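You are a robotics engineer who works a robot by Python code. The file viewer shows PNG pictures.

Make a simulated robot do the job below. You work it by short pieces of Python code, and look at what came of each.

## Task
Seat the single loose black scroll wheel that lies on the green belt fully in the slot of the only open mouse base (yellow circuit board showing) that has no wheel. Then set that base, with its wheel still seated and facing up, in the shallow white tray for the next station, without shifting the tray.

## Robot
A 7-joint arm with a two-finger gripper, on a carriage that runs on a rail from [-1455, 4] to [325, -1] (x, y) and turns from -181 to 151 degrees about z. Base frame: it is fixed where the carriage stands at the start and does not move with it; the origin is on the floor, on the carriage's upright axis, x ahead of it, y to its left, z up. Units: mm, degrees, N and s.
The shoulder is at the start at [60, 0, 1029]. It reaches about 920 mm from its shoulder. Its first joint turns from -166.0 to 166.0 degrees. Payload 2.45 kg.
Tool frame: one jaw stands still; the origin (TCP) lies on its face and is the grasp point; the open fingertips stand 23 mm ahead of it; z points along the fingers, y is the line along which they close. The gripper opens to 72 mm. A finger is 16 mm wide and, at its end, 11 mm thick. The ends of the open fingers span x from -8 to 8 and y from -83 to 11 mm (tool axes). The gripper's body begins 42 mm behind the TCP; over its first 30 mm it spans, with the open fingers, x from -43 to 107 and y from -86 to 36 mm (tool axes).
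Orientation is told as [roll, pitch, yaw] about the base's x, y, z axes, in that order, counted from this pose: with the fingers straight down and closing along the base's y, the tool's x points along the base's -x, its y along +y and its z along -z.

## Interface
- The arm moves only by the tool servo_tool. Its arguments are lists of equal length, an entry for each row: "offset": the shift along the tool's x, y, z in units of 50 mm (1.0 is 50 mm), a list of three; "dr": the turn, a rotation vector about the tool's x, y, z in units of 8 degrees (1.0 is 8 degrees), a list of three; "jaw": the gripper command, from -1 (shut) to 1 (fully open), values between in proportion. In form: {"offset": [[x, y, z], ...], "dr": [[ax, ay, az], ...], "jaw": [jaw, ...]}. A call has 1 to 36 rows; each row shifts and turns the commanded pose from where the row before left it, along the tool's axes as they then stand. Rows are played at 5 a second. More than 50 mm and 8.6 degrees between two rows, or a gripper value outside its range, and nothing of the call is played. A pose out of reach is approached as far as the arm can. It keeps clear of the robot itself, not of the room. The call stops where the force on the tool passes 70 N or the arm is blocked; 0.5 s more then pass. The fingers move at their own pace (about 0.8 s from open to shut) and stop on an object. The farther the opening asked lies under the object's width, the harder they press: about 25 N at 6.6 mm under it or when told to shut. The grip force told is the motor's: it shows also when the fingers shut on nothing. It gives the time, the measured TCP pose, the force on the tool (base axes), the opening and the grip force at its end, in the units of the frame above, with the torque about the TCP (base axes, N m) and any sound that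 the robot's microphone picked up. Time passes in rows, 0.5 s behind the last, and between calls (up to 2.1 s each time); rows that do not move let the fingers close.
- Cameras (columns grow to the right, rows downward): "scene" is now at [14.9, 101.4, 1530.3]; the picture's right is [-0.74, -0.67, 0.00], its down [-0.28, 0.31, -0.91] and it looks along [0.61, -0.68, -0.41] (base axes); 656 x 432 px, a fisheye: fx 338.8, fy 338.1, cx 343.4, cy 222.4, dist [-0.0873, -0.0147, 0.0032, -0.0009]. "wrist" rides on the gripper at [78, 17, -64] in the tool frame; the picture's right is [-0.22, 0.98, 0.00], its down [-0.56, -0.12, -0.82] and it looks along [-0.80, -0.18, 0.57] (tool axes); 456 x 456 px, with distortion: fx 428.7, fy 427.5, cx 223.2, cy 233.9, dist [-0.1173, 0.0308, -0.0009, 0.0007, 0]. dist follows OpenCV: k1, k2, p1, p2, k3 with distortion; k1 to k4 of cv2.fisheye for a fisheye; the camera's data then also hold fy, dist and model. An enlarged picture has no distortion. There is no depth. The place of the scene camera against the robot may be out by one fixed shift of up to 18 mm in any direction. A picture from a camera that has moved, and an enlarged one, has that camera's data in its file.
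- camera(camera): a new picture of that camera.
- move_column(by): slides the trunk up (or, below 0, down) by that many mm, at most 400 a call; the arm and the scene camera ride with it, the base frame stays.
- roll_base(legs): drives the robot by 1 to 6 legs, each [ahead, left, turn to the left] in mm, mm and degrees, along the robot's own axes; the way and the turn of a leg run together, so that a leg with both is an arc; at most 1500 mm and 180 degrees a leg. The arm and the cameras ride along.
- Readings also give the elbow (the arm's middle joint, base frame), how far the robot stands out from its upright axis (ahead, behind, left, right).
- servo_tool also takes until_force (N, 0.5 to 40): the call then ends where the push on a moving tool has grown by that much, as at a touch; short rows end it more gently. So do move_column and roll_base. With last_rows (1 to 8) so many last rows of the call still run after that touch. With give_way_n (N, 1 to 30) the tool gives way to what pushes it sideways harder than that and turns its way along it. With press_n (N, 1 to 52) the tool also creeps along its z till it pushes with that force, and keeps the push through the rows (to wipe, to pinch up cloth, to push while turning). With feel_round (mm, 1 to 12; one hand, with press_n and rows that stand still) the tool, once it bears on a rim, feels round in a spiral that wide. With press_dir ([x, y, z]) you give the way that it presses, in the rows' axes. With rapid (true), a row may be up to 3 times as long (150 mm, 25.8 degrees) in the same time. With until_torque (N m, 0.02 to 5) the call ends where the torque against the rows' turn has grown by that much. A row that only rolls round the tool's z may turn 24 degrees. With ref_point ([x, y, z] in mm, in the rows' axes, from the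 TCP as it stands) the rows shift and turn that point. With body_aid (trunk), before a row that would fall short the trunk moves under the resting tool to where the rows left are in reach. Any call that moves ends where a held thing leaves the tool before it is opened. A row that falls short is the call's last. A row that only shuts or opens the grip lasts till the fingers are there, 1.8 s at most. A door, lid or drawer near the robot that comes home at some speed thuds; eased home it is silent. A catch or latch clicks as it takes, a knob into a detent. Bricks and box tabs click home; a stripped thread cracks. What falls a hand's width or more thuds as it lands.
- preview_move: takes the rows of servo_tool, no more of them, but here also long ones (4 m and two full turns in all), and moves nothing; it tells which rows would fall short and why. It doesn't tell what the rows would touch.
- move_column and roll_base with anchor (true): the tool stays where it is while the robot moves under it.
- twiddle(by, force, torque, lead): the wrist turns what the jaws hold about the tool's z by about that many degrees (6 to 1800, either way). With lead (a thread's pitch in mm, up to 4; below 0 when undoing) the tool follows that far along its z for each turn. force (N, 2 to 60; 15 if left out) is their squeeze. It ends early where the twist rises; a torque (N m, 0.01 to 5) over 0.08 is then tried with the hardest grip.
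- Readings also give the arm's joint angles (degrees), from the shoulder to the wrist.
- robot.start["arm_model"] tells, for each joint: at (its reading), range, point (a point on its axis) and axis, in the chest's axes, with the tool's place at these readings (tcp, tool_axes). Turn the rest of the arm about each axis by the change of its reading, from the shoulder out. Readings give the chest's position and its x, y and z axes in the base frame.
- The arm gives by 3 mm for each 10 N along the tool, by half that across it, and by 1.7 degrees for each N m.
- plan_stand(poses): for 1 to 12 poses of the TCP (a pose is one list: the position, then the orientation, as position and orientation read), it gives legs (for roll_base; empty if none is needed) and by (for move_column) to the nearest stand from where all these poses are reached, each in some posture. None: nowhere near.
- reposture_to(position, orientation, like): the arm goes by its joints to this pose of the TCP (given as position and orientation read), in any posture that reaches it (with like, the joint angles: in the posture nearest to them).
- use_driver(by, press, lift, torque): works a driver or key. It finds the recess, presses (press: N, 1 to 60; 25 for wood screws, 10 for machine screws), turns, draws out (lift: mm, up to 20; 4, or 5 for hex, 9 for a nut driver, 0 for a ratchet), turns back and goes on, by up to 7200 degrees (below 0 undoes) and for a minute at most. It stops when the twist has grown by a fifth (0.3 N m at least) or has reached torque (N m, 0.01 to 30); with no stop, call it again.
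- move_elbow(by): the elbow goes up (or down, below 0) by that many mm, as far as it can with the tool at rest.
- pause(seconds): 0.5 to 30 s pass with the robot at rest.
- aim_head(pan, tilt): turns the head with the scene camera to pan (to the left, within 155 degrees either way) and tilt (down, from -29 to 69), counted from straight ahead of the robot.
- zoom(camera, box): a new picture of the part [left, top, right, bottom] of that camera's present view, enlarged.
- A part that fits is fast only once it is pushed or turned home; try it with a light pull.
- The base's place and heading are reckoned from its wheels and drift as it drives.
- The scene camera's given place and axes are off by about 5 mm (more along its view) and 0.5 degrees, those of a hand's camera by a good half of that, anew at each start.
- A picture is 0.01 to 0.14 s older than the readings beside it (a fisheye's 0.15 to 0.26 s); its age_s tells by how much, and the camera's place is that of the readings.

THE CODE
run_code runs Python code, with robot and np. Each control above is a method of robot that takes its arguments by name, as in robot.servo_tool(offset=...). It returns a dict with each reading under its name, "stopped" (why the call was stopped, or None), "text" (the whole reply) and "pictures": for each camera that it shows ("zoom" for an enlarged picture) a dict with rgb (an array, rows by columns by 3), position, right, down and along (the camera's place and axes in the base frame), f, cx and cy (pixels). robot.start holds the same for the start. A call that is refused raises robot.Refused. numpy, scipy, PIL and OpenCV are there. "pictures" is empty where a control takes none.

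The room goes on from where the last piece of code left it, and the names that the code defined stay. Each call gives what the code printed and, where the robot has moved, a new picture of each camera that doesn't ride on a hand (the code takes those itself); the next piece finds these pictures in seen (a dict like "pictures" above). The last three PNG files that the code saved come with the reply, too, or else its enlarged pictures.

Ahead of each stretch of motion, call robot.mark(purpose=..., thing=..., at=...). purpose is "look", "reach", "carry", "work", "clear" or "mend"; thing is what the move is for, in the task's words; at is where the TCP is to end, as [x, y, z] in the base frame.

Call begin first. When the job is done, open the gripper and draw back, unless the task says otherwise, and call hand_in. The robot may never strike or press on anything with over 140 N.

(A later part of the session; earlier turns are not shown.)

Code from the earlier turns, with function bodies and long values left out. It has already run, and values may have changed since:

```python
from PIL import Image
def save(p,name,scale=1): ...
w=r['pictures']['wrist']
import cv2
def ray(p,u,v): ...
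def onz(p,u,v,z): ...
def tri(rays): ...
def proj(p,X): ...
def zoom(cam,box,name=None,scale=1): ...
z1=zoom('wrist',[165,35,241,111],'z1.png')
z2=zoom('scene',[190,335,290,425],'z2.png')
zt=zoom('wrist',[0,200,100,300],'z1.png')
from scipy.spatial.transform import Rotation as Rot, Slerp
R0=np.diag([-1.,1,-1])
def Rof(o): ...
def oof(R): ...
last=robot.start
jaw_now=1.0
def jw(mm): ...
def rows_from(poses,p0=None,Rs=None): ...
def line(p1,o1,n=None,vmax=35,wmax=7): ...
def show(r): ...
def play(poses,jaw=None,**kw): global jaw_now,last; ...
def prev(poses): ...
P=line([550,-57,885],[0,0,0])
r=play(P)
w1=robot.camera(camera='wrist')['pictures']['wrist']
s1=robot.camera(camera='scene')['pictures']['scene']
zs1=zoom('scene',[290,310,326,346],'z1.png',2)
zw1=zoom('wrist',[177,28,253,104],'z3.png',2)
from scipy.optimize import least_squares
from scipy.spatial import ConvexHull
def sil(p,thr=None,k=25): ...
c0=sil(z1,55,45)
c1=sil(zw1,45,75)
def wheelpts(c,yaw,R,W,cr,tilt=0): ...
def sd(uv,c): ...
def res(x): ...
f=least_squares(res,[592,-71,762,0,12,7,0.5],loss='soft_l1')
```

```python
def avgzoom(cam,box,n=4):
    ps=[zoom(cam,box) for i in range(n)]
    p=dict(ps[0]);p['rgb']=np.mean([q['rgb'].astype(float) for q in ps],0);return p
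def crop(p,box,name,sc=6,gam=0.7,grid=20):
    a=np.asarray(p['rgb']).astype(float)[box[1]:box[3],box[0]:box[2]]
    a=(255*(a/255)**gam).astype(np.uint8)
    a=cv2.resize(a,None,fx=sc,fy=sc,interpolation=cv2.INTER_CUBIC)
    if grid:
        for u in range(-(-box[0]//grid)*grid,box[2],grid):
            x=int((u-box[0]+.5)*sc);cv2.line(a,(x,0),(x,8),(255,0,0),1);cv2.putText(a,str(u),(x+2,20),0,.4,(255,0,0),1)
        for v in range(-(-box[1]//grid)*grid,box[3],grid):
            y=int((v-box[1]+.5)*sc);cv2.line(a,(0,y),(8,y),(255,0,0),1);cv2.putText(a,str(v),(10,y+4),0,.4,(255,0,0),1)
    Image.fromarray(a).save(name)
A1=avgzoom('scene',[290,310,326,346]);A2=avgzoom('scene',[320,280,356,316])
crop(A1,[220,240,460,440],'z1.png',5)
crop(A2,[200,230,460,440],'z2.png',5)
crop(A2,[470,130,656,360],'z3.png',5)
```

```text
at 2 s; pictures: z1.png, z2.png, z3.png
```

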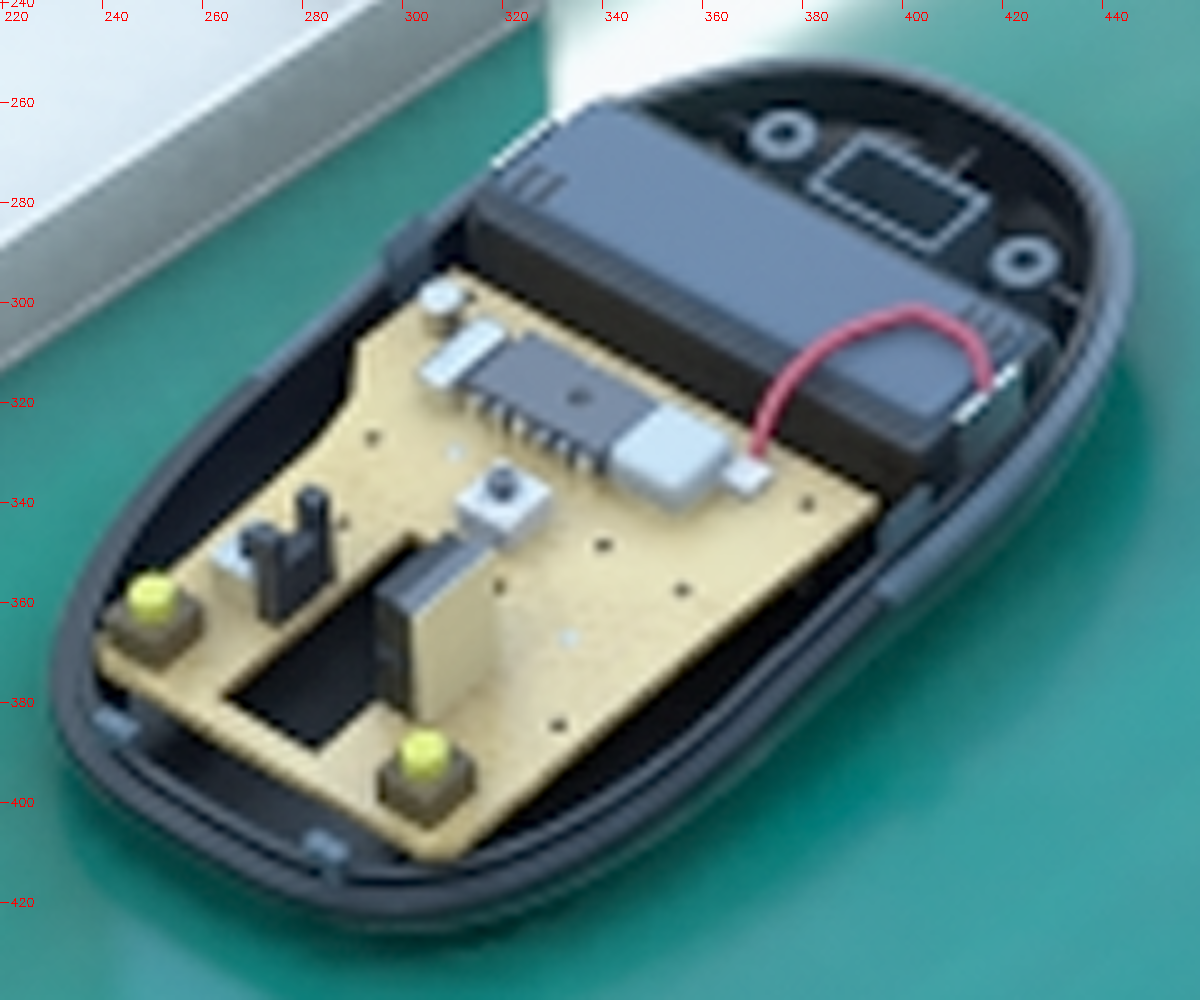

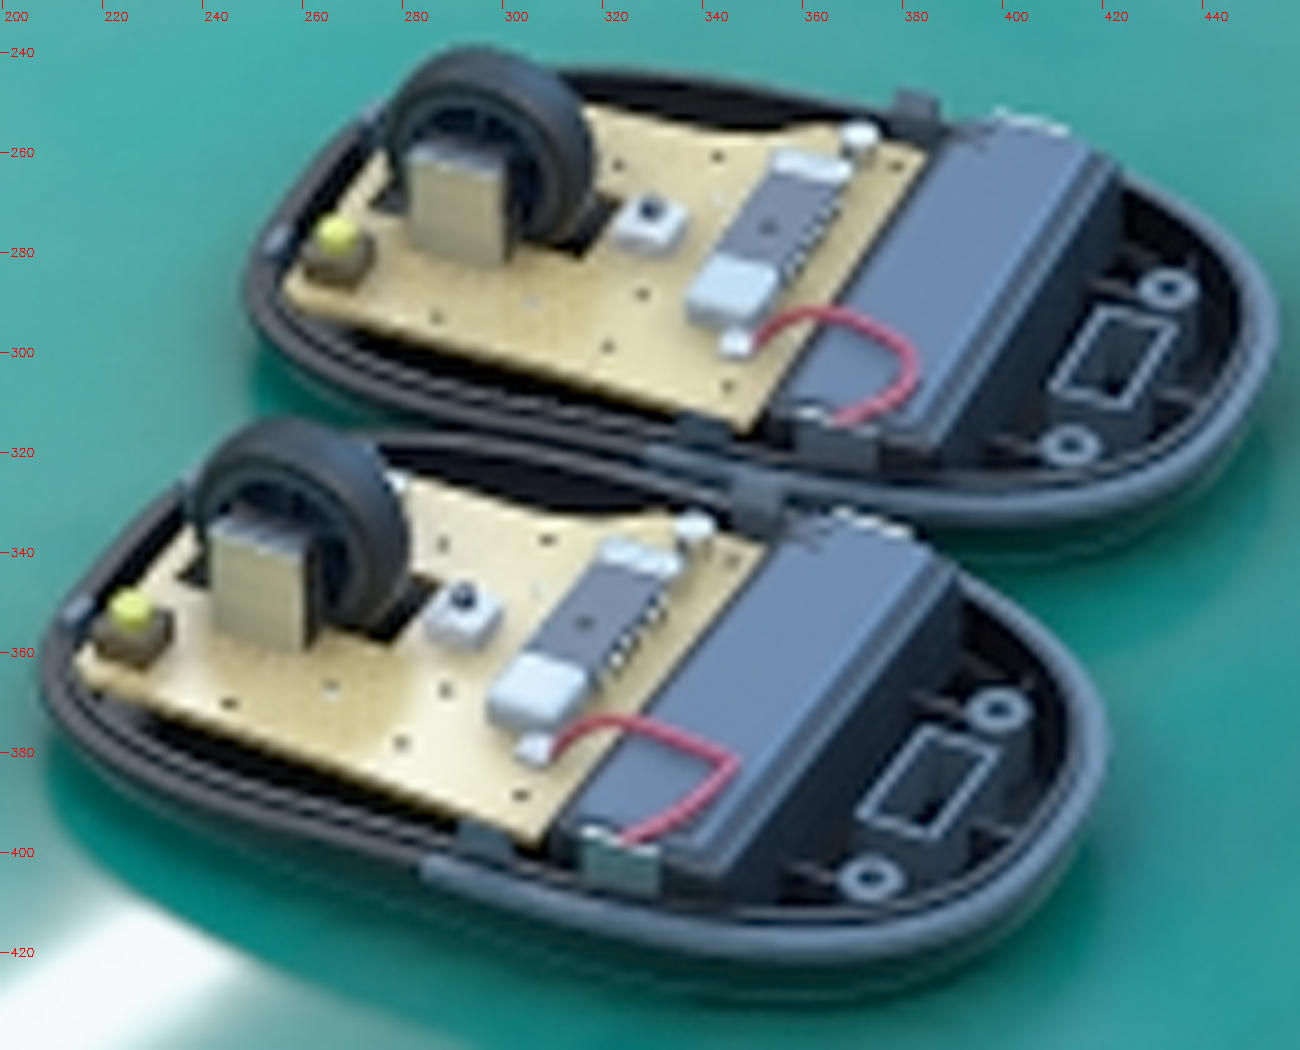

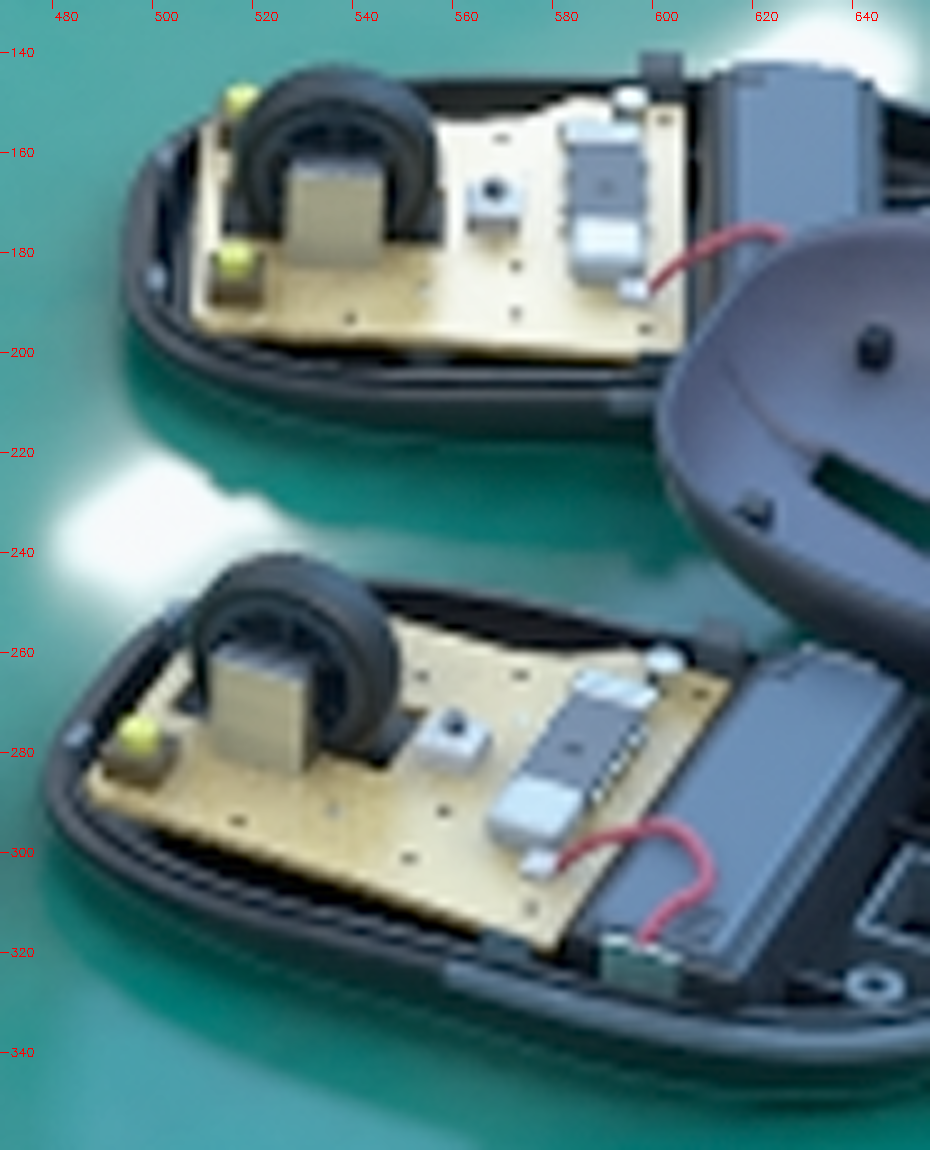

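```python
obs=[
(A1,(220,240),dict(ysL=(425,748),ysR=(152,592),btn=(502,478),chip=(580,396),cap=(441,294),conn=(748,470),h1=(558,725),h2=(682,590),h3=(603,545),h4=(807,503),h5=(372,437),w1=(568,637),bossL=(1025,260),bossR=(783,133),etf=(411,612),etr=(494,548),ebf=(414,718),srR=(410,533))),
(A2,(200,230),dict(ysL=(131,603),btn=(463,592),chip=(585,623),cap=(695,524),conn=(535,745),h1=(229,703),h2=(401,743),h3=(446,690),h4=(520,795),h5=(547,540),w1=(332,690),bossL=(871,877),bossR=(999,709),etf=(212,538),etr=(303,556),ebf=(215,630),srR=(440,580))),
(A2,(200,230),dict(ysL=(337,230),btn=(651,204),chip=(769,227),cap=(860,133),conn=(736,340),h1=(437,316),h2=(608,346),h3=(642,294),h4=(728,386),h5=(717,156),w1=(533,301),bossL=(1072,445),bossR=(1168,288),etf=(411,165),etr=(501,178),ebf=(411,255),srR=(620,196))),
(A2,(470,130),dict(ysL=(138,730),btn=(454,718),chip=(572,748),cap=(664,657),conn=(540,860),h1=(238,820),h2=(409,858),h3=(443,811),h4=(531,908),h5=(520,675),w1=(335,809),bossL=(875,985),etf=(212,668),etr=(306,684))),
(A2,(470,130),dict(ysL=(236,255),ysR=(241,97),btn=(494,186),chip=(604,186),cap=(629,96),conn=(634,288),h1=(349,317),h2=(516,313),h3=(516,266),h4=(645,328),h5=(502,137),etf=(290,177),etr=(382,175),ebf=(290,268)))]
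names=list(obs[0][2])
def px(o,uv,sc=5): return np.array(o)+np.array(uv)/sc-.5
def Rz(a): return Rot.from_euler('z',a,degrees=True).as_matrix()
def B2W(b,X): return np.atleast_2d(X)@Rz(b[2]).T+np.array([b[0],b[1],b[3] if len(b)>3 else 750])
b0=np.array([[660,-440,98],[700,-600,50],[720,-670,45],[630,-750,35],[700,-830,50]],float)
X0=np.array([Rz(98).T@(onz(A1,*px((220,240),obs[0][2][n]),760)-[660,-440,750]) for n in names])
def res(x):
    b=x[:15].reshape(5,3);X=dict(zip(names,x[15:].reshape(-1,3)));r=[]
    for (p,o,d),bb in zip(obs,b):
        r.append((proj(p,B2W(bb,[X[n] for n in d]))-np.array([px(o,d[n]) for n in d])).ravel())
    r.append(10*np.array([X['btn'][0],X['bossL'][1]+X['bossR'][1],X['ysL'][1]+X['ysR'][1]]+[(X[n][2]-8)*.3 for n in ['h1','h2','h3','h4','h5','w1','srR','ebf']]))
    return np.concatenate(r)
f=least_squares(res,np.r_[b0.ravel(),X0.ravel()],loss='soft_l1');print(np.abs(f.fun).mean())
bs=f.x[:15].reshape(5,3);MX=dict(zip(names,f.x[15:].reshape(-1,3)));print(bs.round(1))
for n in names: print(n,MX[n].round(1))
def W2B(b,X): return (np.atleast_2d(X)-np.array([b[0],b[1],b[3] if len(b)>3 else 750]))@Rz(b[2])
for n,uv,z in [('sfR',(222,694),8),('sfL',(318,750),8),('eitf',(375,592),MX['etf'][2]),('forkb',(277,627),8),('forkb2',(334,580),8),('forktf',(256,532),19),('forktr',(312,492),19)]:
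    print(n,W2B(bs[0],onz(A1,*px((220,240),uv),750+z)).round(1))
ws=[(1,[(300,417),(410,545),(192,510),(225,445),(375,455),(385,615)]),(2,[(478,45),(596,175),(383,140),(415,70),(560,85),(570,235)]),(3,[(285,553),(402,675),(190,645),(220,580),(365,590),(378,735)]),(4,[(338,65),(232,165),(441,170),(265,92),(412,92)])]
g=least_squares(lambda x:np.concatenate([sd(proj(obs[i][0],B2W(bs[i],wheelpts([x[0],0,x[1]],90,x[2],7.2,1.1))),np.array([px(obs[i][1],q) for q in c])) for i,c in ws]),[20,16,11.5]);print('wheel',g.x,np.abs(g.fun).mean())
```

```text
0.17517338821557457
[[ 660.2 -432.9   95.9]
 [ 706.5 -608.7   16.2]
 [ 736.4 -668.4   21. ]
 [ 645.3 -746.9   16. ]
 [ 702.8 -828.6   37.7]]
ysL [28.4 15.9 13.4]
ysR [ 28.5 -15.9  13.1]
btn [-0.  -1.1 12.6]
chip [-12.4  -3.1  11.6]
cap [-15.2 -22.3  11.3]
conn [-15.6  13.8   9.8]
h1 [15.7 19.2  8. ]
h2 [-2.6 17.3  8. ]
h3 [-2.7  8.1  8. ]
h4 [-16.8  19.3   8.1]
h5 [ -0.9 -17.5   7.9]
w1 [ 7.5 13.   8. ]
bossL [-52.6  14.5   7.1]
bossR [-52.7 -14.5   6.7]
etf [22.6  9.5 19.2]
etr [12.4  9.6 20.1]
ebf [22.5  9.4  7.9]
srR [ 5.9 -6.9  8. ]
sfR [[30.1 -6.5  8. ]]
sfL [[30.   4.7  8. ]]
eitf [[21.8  4.5 19.2]]
forkb [[21.4 -8.1  8. ]]
forkb2 [[14.3 -8.   8. ]]
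forktf [[22.4 -8.9 19. ]]
forktr [[16.  -8.2 19. ]]
wheel [17.52875576 15.28546296 11.64490266] 0.3292860946227372
at 2 s; pictures: none, as the robot has not moved
```

```python
F1=avgzoom('wrist',[205,105,281,181]);M1=avgzoom('wrist',[0,170,76,246]);W1=avgzoom('wrist',[177,28,253,104]);st1=last
F1b=avgzoom('wrist',[120,100,380,360])
crop(F1,[0,0,456,456],'z1.png',2,grid=50);crop(M1,[0,0,456,456],'z2.png',2,grid=50);crop(F1b,[0,0,456,456],'z3.png',2,grid=50)
def T2W(X,st=None):
    st=st or last
    return np.atleast_2d(X)@Rof(st['orientation']).T+np.array(st['position'])
def W2T(X,st=None):
    st=st or last
    return (np.atleast_2d(X)-np.array(st['position']))@Rof(st['orientation'])
print(W2T(F1['position']),W2T(w['position'],robot.start))
print(proj(F1,T2W([[8,0,23],[-8,0,23],[8,11,23],[8,0,0],[0,0,0]])))
print(proj(M1,T2W([[8,-71.8,23],[-8,-71.8,23],[-8,-71.8,0]])))
print({k:v for k,v in F1.items() if k!='rgb'})
```

```text
[[ 77.3679426   18.54795521 -64.66772622]] [[ 77.65524986  17.2357605  -65.83563418]]
[[ 47.99916695  61.0260587 ]
 [126.91439147 320.20470804]
 [298.96711511  15.88230089]
 [ 38.08029943 458.01306222]
 [ 85.71561496 587.61444802]]
[[-135.42497308  -47.98039405]
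 [  61.57238471  151.05055243]
 [ -72.46951762  496.22876725]]
{'position': array([473.9, -39.5, 951.6]), 'right': array([ 2.174e-01,  9.761e-01, -5.000e-04]), 'down': array([ 0.5605, -0.1244,  0.8188]), 'along': array([ 0.7992, -0.1783, -0.5741]), 'f': 2515.5, 'cx': 110.4, 'cy': 767.6, 'age_s': 0.022}
at 2 s; pictures: z1.png, z2.png, z3.png
```

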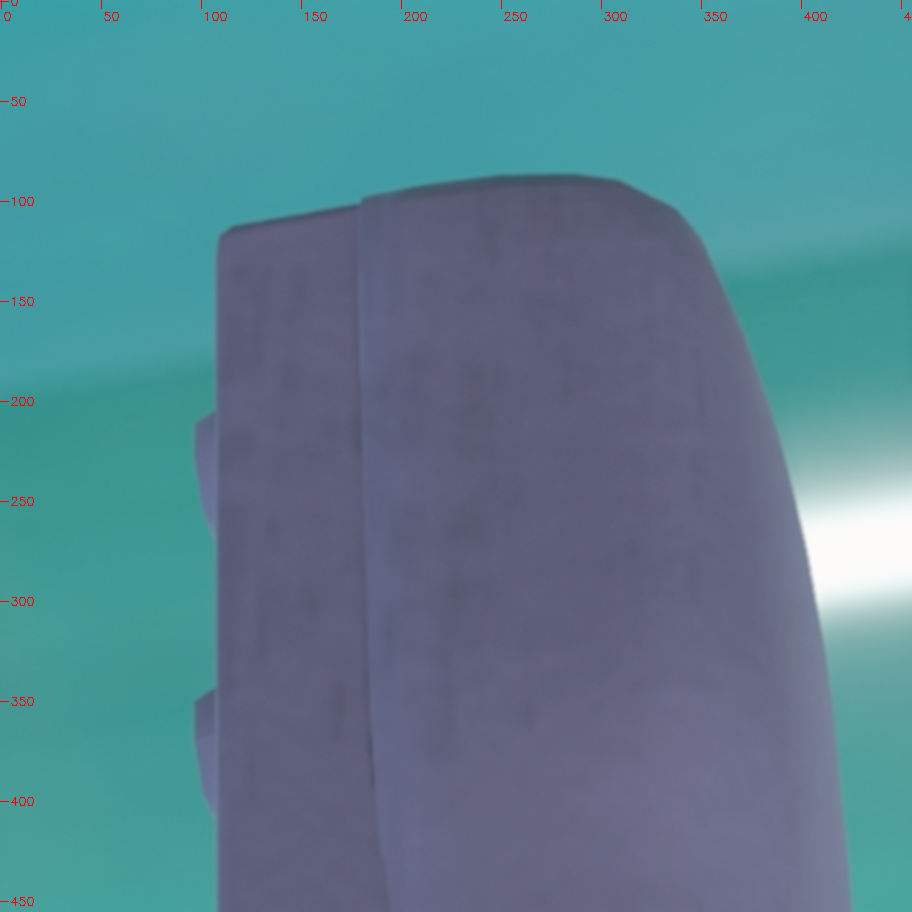

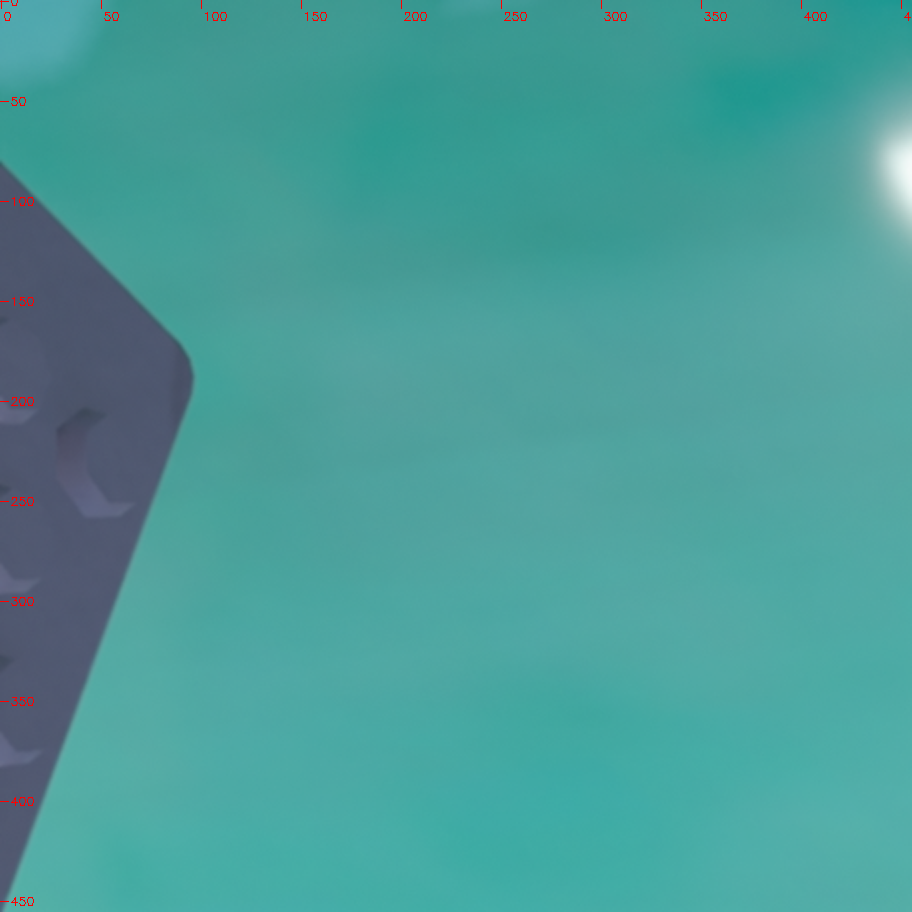

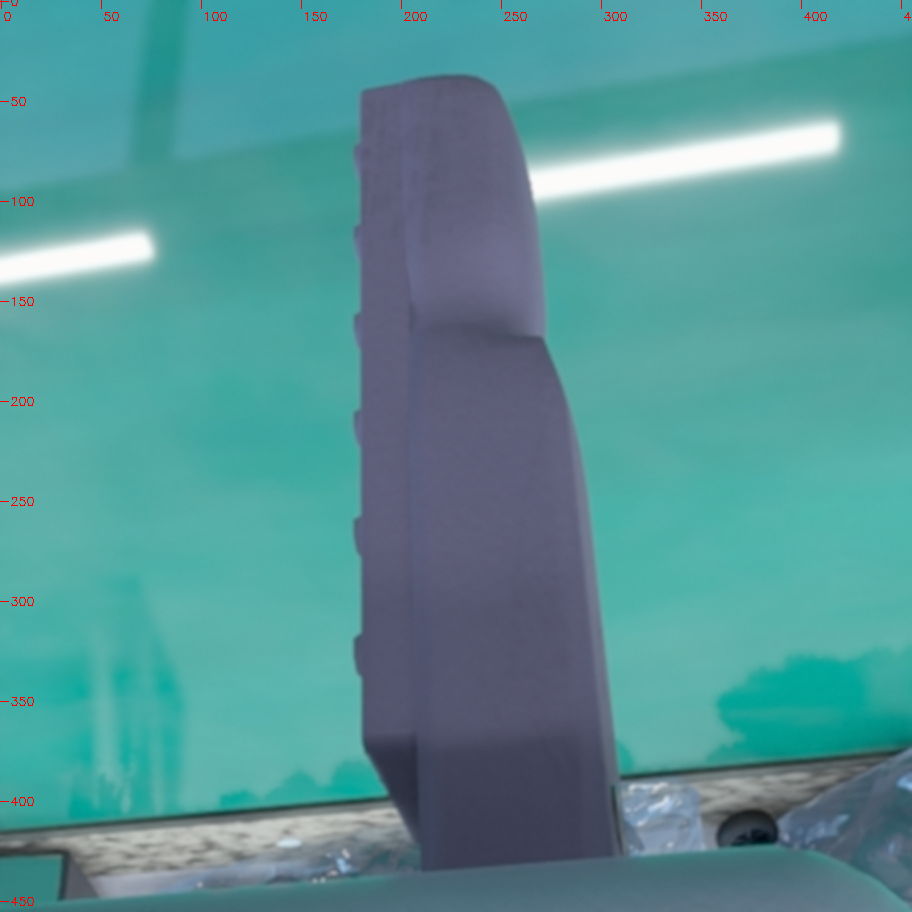

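```python
cs=[np.stack([Rof(st['orientation']).T@np.array(p[k]) for k in ('right','down','along')],1) for p,st in ((w,robot.start),(w1,st1))]
RC=Rot.from_matrix(np.mean(cs,0)).as_matrix();print(RC.T.round(4))
CT=np.array([78.,16.5,-63.])
def intool(p,ct=None):
    q=dict(p);q['position']=np.array(CT if ct is None else ct);q['right'],q['down'],q['along']=RC.T;return q
cw=W2T([593.5,-70.7,762],st1)[0]-W2T(w1['position'],st1)[0]+CT
cw=T2W(cw,st1)[0];print(cw)
tgt=cw+Rz(3)@np.array([0,11.5+6,0])+[0,0,23+13];print(tgt)
P=line(tgt,[0,0,3],n=7)
robot.mark(purpose='reach',thing='loose black scroll wheel',at=tgt.round(1).tolist())
r=play(P,jaw=np.linspace(1,jw(36),8)[1:]);st2=last
w2=robot.camera(camera='wrist')['pictures']['wrist'];save(w2,'w2.png',2);print(W2T(w2['position']))
G2=avgzoom('wrist',[70,50,250,230]);crop(G2,[0,0,456,456],'z1.png',2,grid=50)
```

```text
[[-2.191e-01  9.757e-01  7.000e-04]
 [-5.598e-01 -1.251e-01 -8.191e-01]
 [-7.991e-01 -1.799e-01  5.736e-01]]
[592.87151284 -72.74614139 760.32870196]
[591.9556336  -55.27012454 796.32870196]
{'stopped': None, 't': 3.6, 'position': [591.9, -55.1, 796.2], 'orientation': [-0.2, 0.1, 2.7], 'ft_force': [-0.6, 0.1, 0.7], 'torque': [-0.03, 0.0, 0.04], 'finger_gap': 36.1, 'grip_force': 0.0, 'joint angles': [4.9, 52.8, -1.4, 98.8, -6.3, 33.1, -18.8], 'elbow': [402.4, -32.4, 1243.7]}
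[[ 79.14431071  17.92077671 -63.72490757]]
at 4 s; pictures: scene, w2.png, z1.png
```

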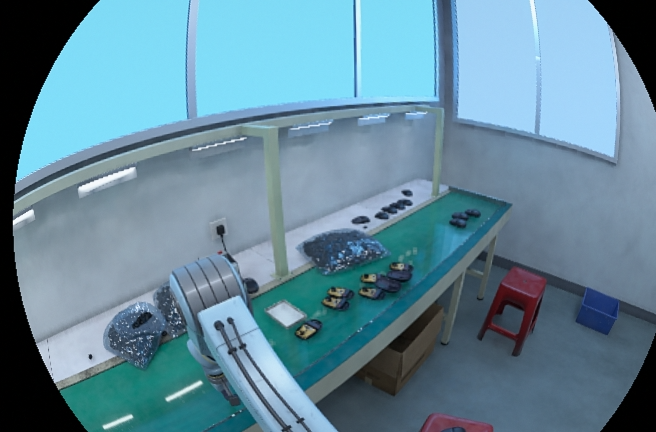

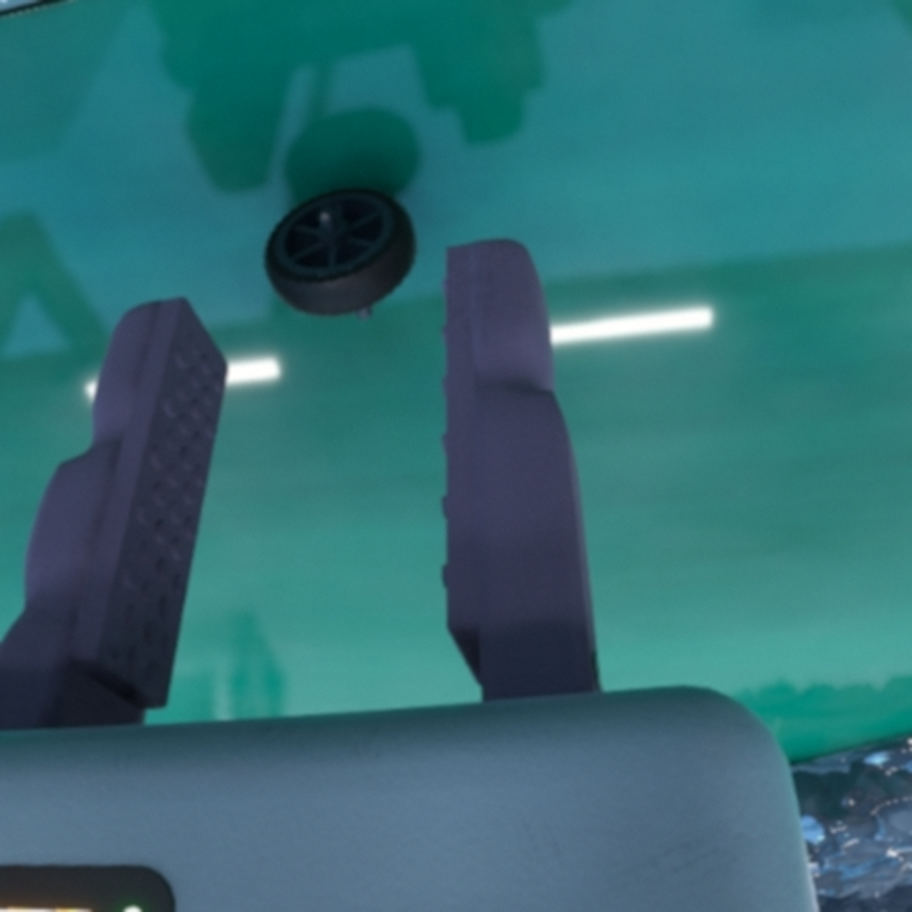

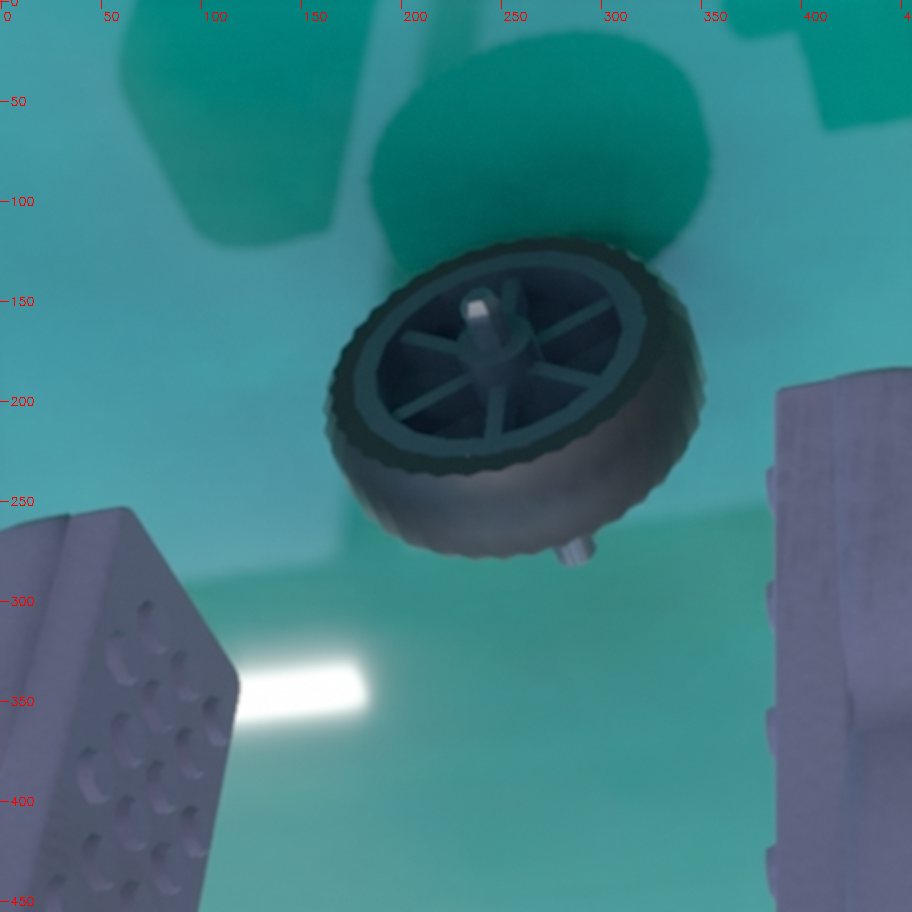

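```python
def res(x):
    ct=x[:3];a,b=x[3:5]
    return np.concatenate([(proj(intool(G2,ct),[[a,-36.1-b,23],[-a,-36.1-b,23],[a,b,23]])-[[64,252.5],[121,340],[387.5,194]]).ravel(),
      .4*(proj(intool(M1,ct),[[-a,-71.8-b,23]])-[100,183]).ravel(),.4*(proj(intool(F1,ct),[[a,b,23]])-[108,114]).ravel()])
f=least_squares(res,[78,17,-64,8,.5]);print(f.x.round(2),f.fun.round(1))
CT=f.x[:3].copy()
c2=sil(G2,45,55);c1=sil(W1,45,75)
# wheel in world from three views, each camera position allowed small noise
def res(x):
    X=wheelpts(x[:3],*x[3:7]);d=x[7:].reshape(3,3);r=[]
    for p,c,dd in zip((z1,W1,G2),(c0,c1,c2),d): r.append((sd(proj(p,X-dd),c)+.5)/np.sqrt(len(c))*3)
    return np.concatenate(r+[d.ravel()/.6])
f=least_squares(res,[592,-71,762,0,12,7,0.5]+[0]*9);print(f.x.round(2))
for R_ in (11.5,12,12.5):
    g=least_squares(lambda x:sd(proj(intool(G2),wheelpts(x[:3],x[3],R_,x[4],x[5])),c2)+.5,[0,-17,36,0,7,1],loss='soft_l1');print(R_,g.x.round(2),np.abs(g.fun).mean().round(2))
    print('   axle',onz(intool(G2),238,151,g.x[2]).round(1),onz(intool(G2),287,274,g.x[2]).round(1))
A3=avgzoom('scene',[275,300,311,336]);crop(A3,[130,170,560,480],'z1.png',3,gam=1)
```

```text
[ 80.75  17.34 -64.87   7.68   0.78] [-0.2 -0.9  0.1  0.3 -0.1  0.6 -0.1 -0.4  0.2  0.3]
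[ 5.9338e+02 -7.1270e+01  7.6047e+02  3.6300e+00  1.1560e+01  7.0000e+00
  1.0100e+00  4.5000e-01  3.0000e-01  5.0000e-02 -1.1200e+00 -2.9000e-01
 -9.0000e-02  6.7000e-01 -1.0000e-02  4.0000e-02]
11.5 [  1.64 -16.73  34.24  -2.41   6.77   0.82] 0.76
   axle [  8.4 -16.8  34.2] [-11.7 -17.1  34.2]
12 [ -1.8  -18.21  38.55  -2.41   7.06   0.85] 0.76
   axle [  5.2 -18.3  38.6] [-15.7 -18.6  38.6]
12.5 [ -5.24 -19.69  42.86  -2.41   7.35   0.89] 0.76
   axle [  2.1 -19.8  42.9] [-19.8 -20.1  42.9]
at 4 s; pictures: z1.png
```

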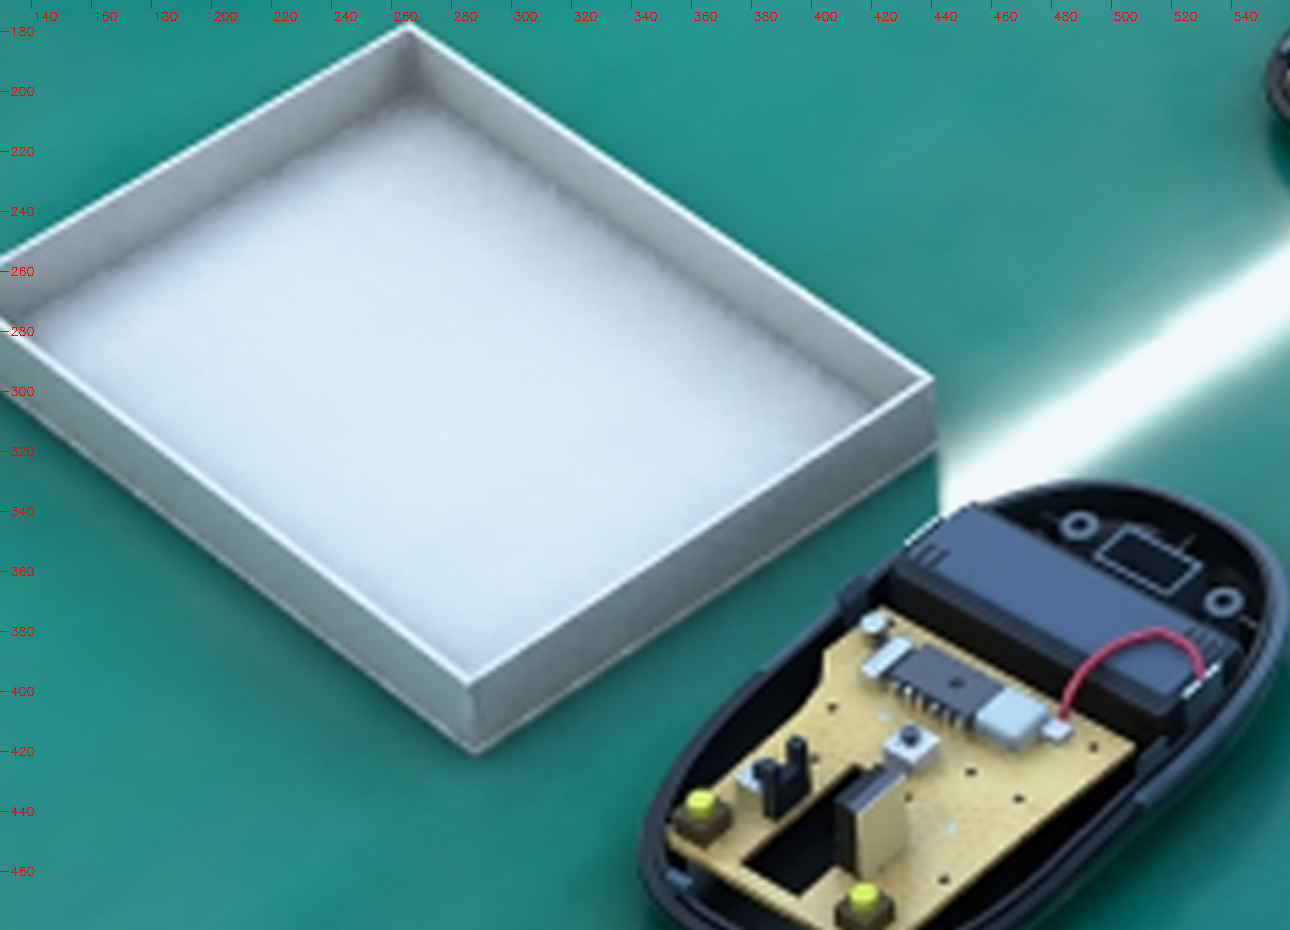

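```python
for X,uv in (([-7.68,-36.88],(166,114.5)),([-7.68,.78],(411.5,66))):
    g=least_squares(lambda z:proj(intool(G2),[X+[z[0]]])[0]-uv,[70]);zb=(g.x[0]+23)/2;print(g.x,g.fun.round(1),'belt tool z',zb,'wheel centre',zb-11.55, 'belt world',last['position'][2]-zb)
```

```text
[68.19145157] [-0.5 -0.1] belt tool z 45.59572578427137 wheel centre 34.04572578427137 belt world 750.6042742157287
[68.12779258] [-0.2  0. ] belt tool z 45.563896290869984 wheel centre 34.01389629086998 belt world 750.6361037091301
at 4 s; pictures: none, as the robot has not moved
```

```python
def rel(offs,jaws=None,drs=None,**kw):
    global last,jaw_now
    n=len(offs);j=[jaw_now]*n if jaws is None else [float(x) for x in jaws]
    r=robot.servo_tool(offset=(np.array(offs,float)/50).tolist(),dr=(np.zeros((n,3)) if drs is None else np.array(drs,float)/8).tolist(),jaw=j,**kw)
    last=r;jaw_now=j[-1];show(r);return r
d=np.array([1.7,-4.8,14.1])
robot.mark(purpose='reach',thing='loose black scroll wheel',at=T2W(d)[0].round(1).tolist())
r=rel([d*[.4,.25,.4],d*[.4,.4,.4],d*[.2,.35,.2],[0,0,0],[0,0,0],[0,0,0]],[jw(x) for x in (35,33,30,26,22,19)]);st3=last
G3=avgzoom('wrist',[100,70,280,250]);crop(G3,[0,0,456,456],'z1.png',2,grid=50);print(G3['position'])
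```

```text
{'stopped': None, 't': 5.4, 'position': [589.9, -60.9, 781.1], 'orientation': [-0.1, 0.2, 2.6], 'ft_force': [-0.2, 0.0, 0.0], 'torque': [0.01, 0.01, -0.02], 'finger_gap': 21.9, 'grip_force': 12.6, 'joint angles': [5.6, 54.4, -1.3, 98.6, -6.0, 31.6, -18.8], 'elbow': [413.3, -34.8, 1233.5]}
[511.  -46.  847.5]
at 5 s; pictures: scene, z1.png
```

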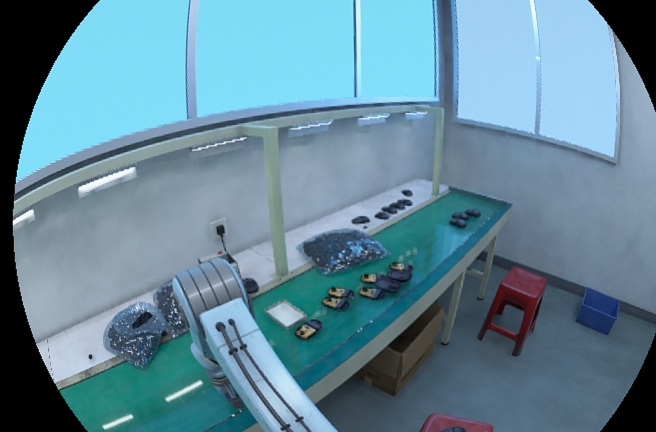

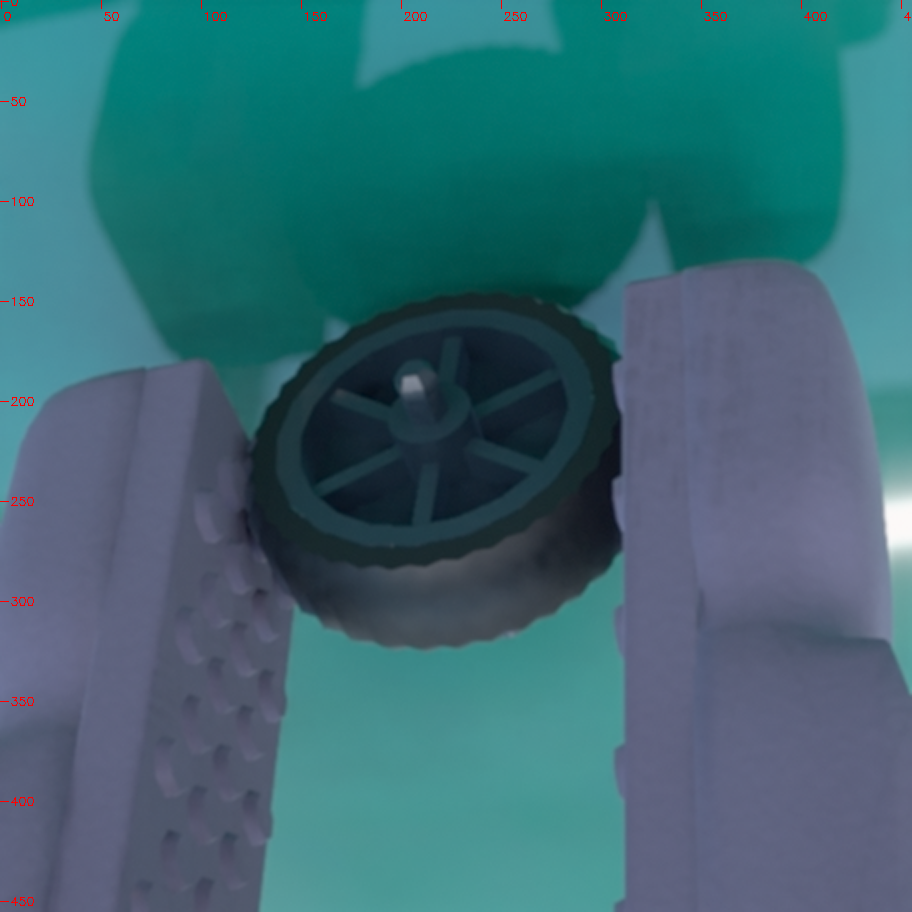

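```python
from scipy.ndimage import map_coordinates,gaussian_filter
def frame(yaw,tilt):
    ax=np.array([np.cos(np.radians(yaw))*np.cos(np.radians(tilt)),np.sin(np.radians(yaw))*np.cos(np.radians(tilt)),np.sin(np.radians(tilt))])
    e1=np.cross([0,0,1],ax);e1/=np.linalg.norm(e1);return ax,e1,np.cross(ax,e1)
def ring(c,yaw,tilt,r,off,n=90):
    ax,e1,e2=frame(yaw,tilt);t=np.linspace(0,2*np.pi,n,endpoint=False)
    return np.array(c)+ax*off+r*(np.outer(np.cos(t),e1)+np.outer(np.sin(t),e2))
def ringedge(p,pts):
    e=cv2.fitEllipse(np.array(pts,np.float32));t=np.linspace(0,2*np.pi,90,endpoint=False)
    Q=np.stack([e[1][0]/2*np.cos(t),e[1][1]/2*np.sin(t)],1)@Rz(e[2])[:2,:2].T
    g=gaussian_filter(p['rgb'][...,1:].astype(float).sum(2),.8);out=[]
    for q in Q:
        s_=np.arange(-3.5,3.6,.25);L=np.array(e[0])+q+np.outer(s_,q/np.linalg.norm(q));v=map_coordinates(g,[L[:,1],L[:,0]],order=3);out.append(L[np.argmin(np.gradient(v))])
    return np.array(out)
e2_=ringedge(G2,np.array([(353,385),(375,432),(420,452),(470,457),(540,440),(600,400),(640,350),(645,315),(620,272),(560,252),(490,260),(420,293),(372,340)])/2)
e3_=ringedge(G3,np.array([(277,470),(300,518),(350,542),(392,546),(470,533),(545,487),(588,425),(592,385),(560,332),(490,310),(420,318),(350,355),(300,405)])/2)
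g=least_squares(lambda x:np.r_[sd(proj(intool(G2),wheelpts(x[:3],x[3],11.5,x[4],x[5])),c2[::5])+.5,sd(proj(intool(G2),ring(x[:3],x[3],0,x[6],x[7])),e2_)],[0,-17,36,0,7,1,9.5,3.4],loss='soft_l1');print(g.x.round(2),np.abs(g.fun).mean());WP=g.x[4:]
top3=np.array([(300,607),(330,627),(375,643),(420,650),(470,645),(515,636),(560,610),(600,575),(470,292),(400,305),(540,298)])/2
def fitwheel(p,e,sl,x0=[0,-11,20,0,0]):
    g=least_squares(lambda x:np.r_[sd(proj(intool(p),wheelpts(x[:3],x[3],11.5,WP[0],WP[1],x[4])),sl),sd(proj(intool(p),ring(x[:3],x[3],x[4],WP[2],WP[3])),e)],x0,loss='soft_l1');print(g.x.round(2),np.abs(g.fun).mean());return g.x
wh=fitwheel(G3,e3_,top3)
print('hex tip',onz(intool(G3),206,186,wh[2]))
print(proj(intool(G3),[[7.68,-21.9-.78,23]]), 'seen',(103,179))
g=least_squares(lambda z:proj(intool(G3),[[-7.68,-22.68,z[0]]])[0]-(164,176),[50]);print('belt tool z',(g.x[0]+23)/2,g.fun)
print('slot',B2W(bs[0],[17.5,-1,15]))
print('tray',[onz(A3,*px((130,170),uv,3),764).round(1) for uv in [(410,22),(934,378),(471,686),(-45,290)]],[onz(A3,*px((130,170),uv,3),750).round(1) for uv in [(939,449),(476,756)]])
```

```text
[  1.63 -16.75  34.25   0.36   6.62   0.85   8.98   3.23] 0.7250789551272335
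[  0.08 -11.01  19.67   0.72   0.31] 0.36294225405662034
hex tip [  7.05526892 -10.90462614  19.66707949]
[[103.40277513 178.36298262]] seen (103, 179)
belt tool z 31.46585052153273 [-1.40848532 -0.16800685]
slot [[ 659.38385274 -415.35626403  765.        ]]
tray [array([ 844.8, -486.9,  764. ]), array([ 714.5, -485.8,  764. ]), array([ 714.9, -394.8,  764. ]), array([ 844.7, -396.3,  764. ])] [array([ 714.5, -485.9,  750. ]), array([ 715.7, -395.1,  750. ])]
at 5 s; pictures: none, as the robot has not moved
```

```python
print('scene wheel',onz(z2,340,377,761.5),'true',T2W([1.63,-16.75,34.25],st2))
print('tray corner wrist',onz(zt,209,302,764),onz(zt,217,269,750))
r=robot.plan_stand(poses=[[665,-410,785,-5,0,6],[700,-450,776,0,0,-84],[785,-415,776,0,0,0],[785,-415,860,0,0,0]]);print(r['text'])
prev([(np.array([620,-395,835]),Rof([0,0,6])),(np.array([665,-410,785]),Rof([-5,0,6]))])
```

```text
scene wheel [582.8768375  -77.27464371 761.5       ] true [[591.00686319 -72.03032004 762.01157404]]
tray corner wrist [ 855.01366186 -384.09186001  764.        ] [ 856.11942096 -385.46722641  750.        ]
legs: [[322.0, -1.0, 0.0]]
by: 0.0
every row is in reach
at 5 s; pictures: scene
```

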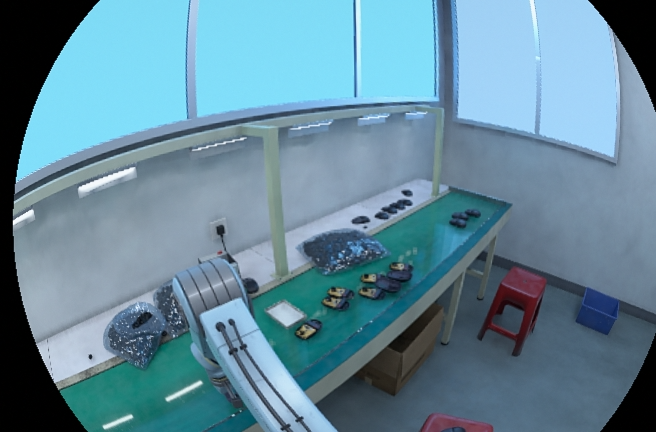

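```python
def bez(ctrl,o1,n,r0=0.,r1=1.):
    from math import comb
    C=np.array([last['position']]+list(ctrl),float);k=len(C)-1
    tt=np.linspace(0,1,400);B=sum(comb(k,i)*np.outer(tt**i*(1-tt)**(k-i),C[i]) for i in range(k+1))
    L=np.r_[0,np.cumsum(np.linalg.norm(np.diff(B,axis=0),axis=1))];L/=L[-1]
    t=np.arange(1,n+1)/n;u=np.clip(3*t**2-2*t**3,0,1)
    sl=Slerp([0,1],Rot.from_matrix([Rof(last['orientation']),Rof(o1)]))
    return [(np.array([np.interp(a,L,B[:,j]) for j in range(3)]),sl(np.clip((a-r0)/(r1-r0),0,1)).as_matrix()) for a in u]
P=bez([[590,-61,870],[610,-180,865],[651,-398,850]],[0,0,6],16)
print(np.array([p for p,_ in P]).round())
robot.mark(purpose='carry',thing='scroll wheel to the empty mouse base',at=[651,-398,850])
r=play(P)
V0=avgzoom('wrist',[60,0,300,240]);stv0=last
r=robot.roll_base(legs=[[250,0,0]],anchor=True);last=r;print(r['text']);st4=last
w4=robot.camera(camera='wrist')['pictures']['wrist'];save(w4,'w2.png',2)
V1=avgzoom('wrist',[60,0,300,240]);crop(V1,[0,0,456,456],'z1.png',2,grid=50)
```

```text
[[ 590.  -61.  785.]
 [ 590.  -62.  797.]
 [ 591.  -69.  815.]
 [ 594.  -85.  833.]
 [ 599. -110.  846.]
 [ 604. -141.  854.]
 [ 610. -175.  857.]
 [ 616. -210.  859.]
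 [ 623. -245.  858.]
 [ 629. -279.  857.]
 [ 635. -311.  856.]
 [ 640. -339.  854.]
 [ 645. -363.  852.]
 [ 648. -382.  851.]
 [ 650. -394.  850.]
 [ 651. -398.  850.]]
{'stopped': None, 't': 8.9, 'position': [651.3, -398.0, 849.4], 'orientation': [0.1, -0.2, 6.2], 'ft_force': [0.2, 0.2, -0.1], 'torque': [-0.02, -0.03, 0.04], 'finger_gap': 21.9, 'grip_force': 12.9, 'joint angles': [33.9, 72.1, -0.2, 40.0, -22.3, 80.3, -63.3], 'elbow': [389.4, -219.3, 1117.7]}
t: 14.6
position: [651.1, -397.6, 849.8]
orientation: [0.2, -0.2, 6.1]
ft_force: [0.8, -0.5, -0.2]
torque: [0.03, 0.0, -0.01]
finger_gap: 21.9
grip_force: 12.1
joint angles: [51.3, 45.8, 2.8, 101.9, -12.9, 37.7, -62.4]
elbow: [509.6, -246.4, 1285.5]
trunk travel left (down, up): [-512.0, 78.0]
robot x, y, heading: [248.9, 0.8, -0.3]
stands out: [465.0, 1916.0, 218.0, 477.0]
chest position: [250.3, -0.7, 1029.3]
chest axes: [[1.0, -0.0015, 0.0], [0.0015, 1.0, 0.0002], [0.0, -0.0002, 1.0]]
head pan, tilt: [-48.0, 24.4]
at 15 s; pictures: scene, w2.png, z1.png
```

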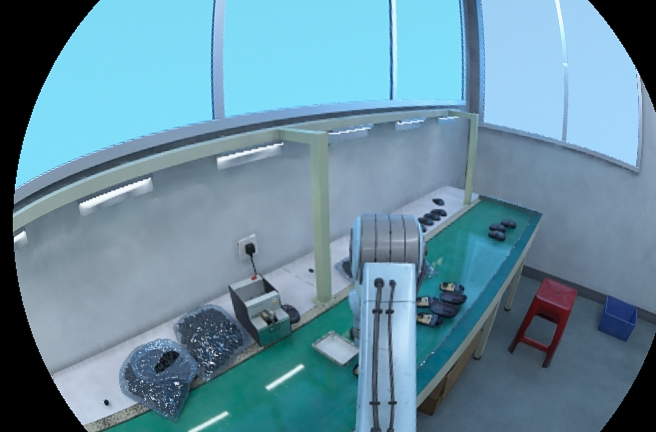

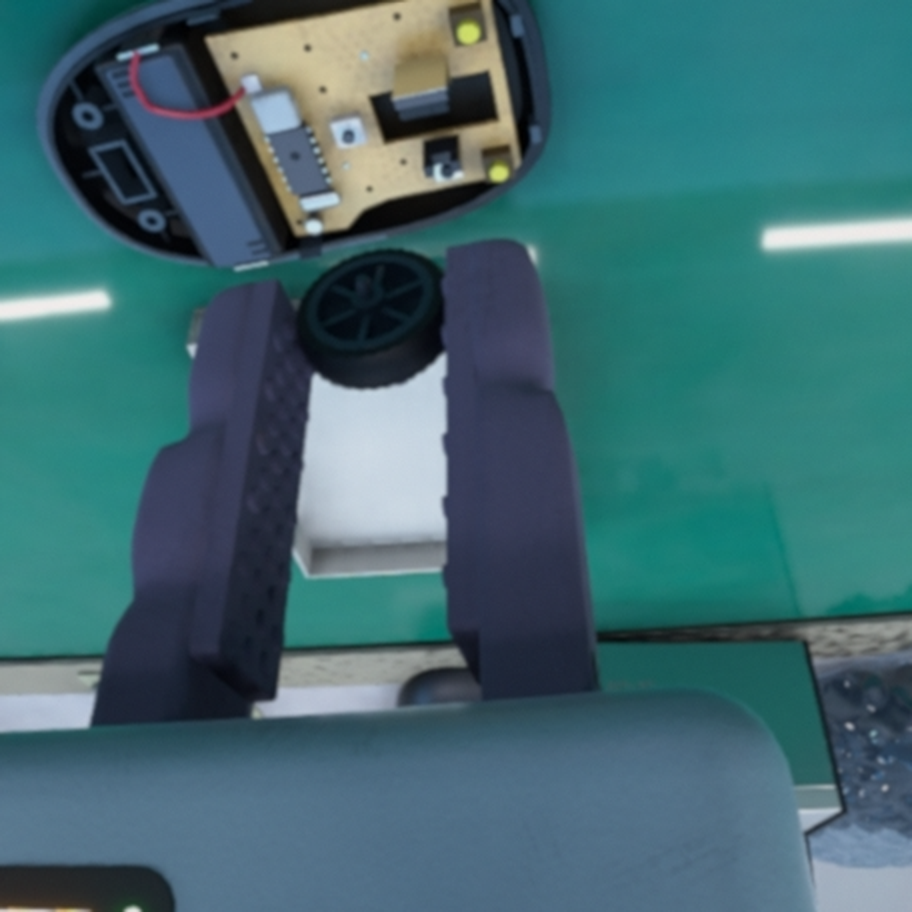

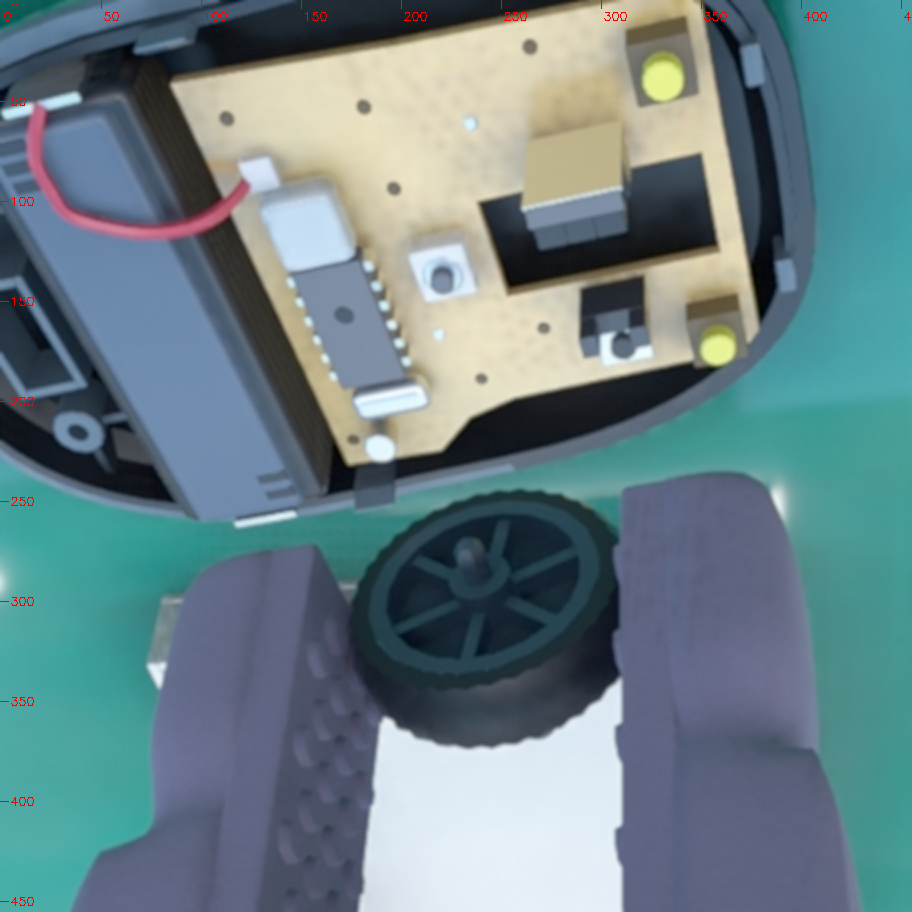

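```python
V2=avgzoom('wrist',[178,18,256,96],6);crop(V2,[0,0,456,456],'z1.png',3,gam=.55,grid=50)
V3=avgzoom('wrist',[10,0,290,280],4);crop(V3,[0,0,456,300],'z2.png',3,gam=.6,grid=50)
A4=avgzoom('scene',[320,330,356,366]);crop(A4,[100,150,560,560],'z3.png',2,gam=1)
```

```text
at 15 s; pictures: z1.png, z2.png, z3.png
```

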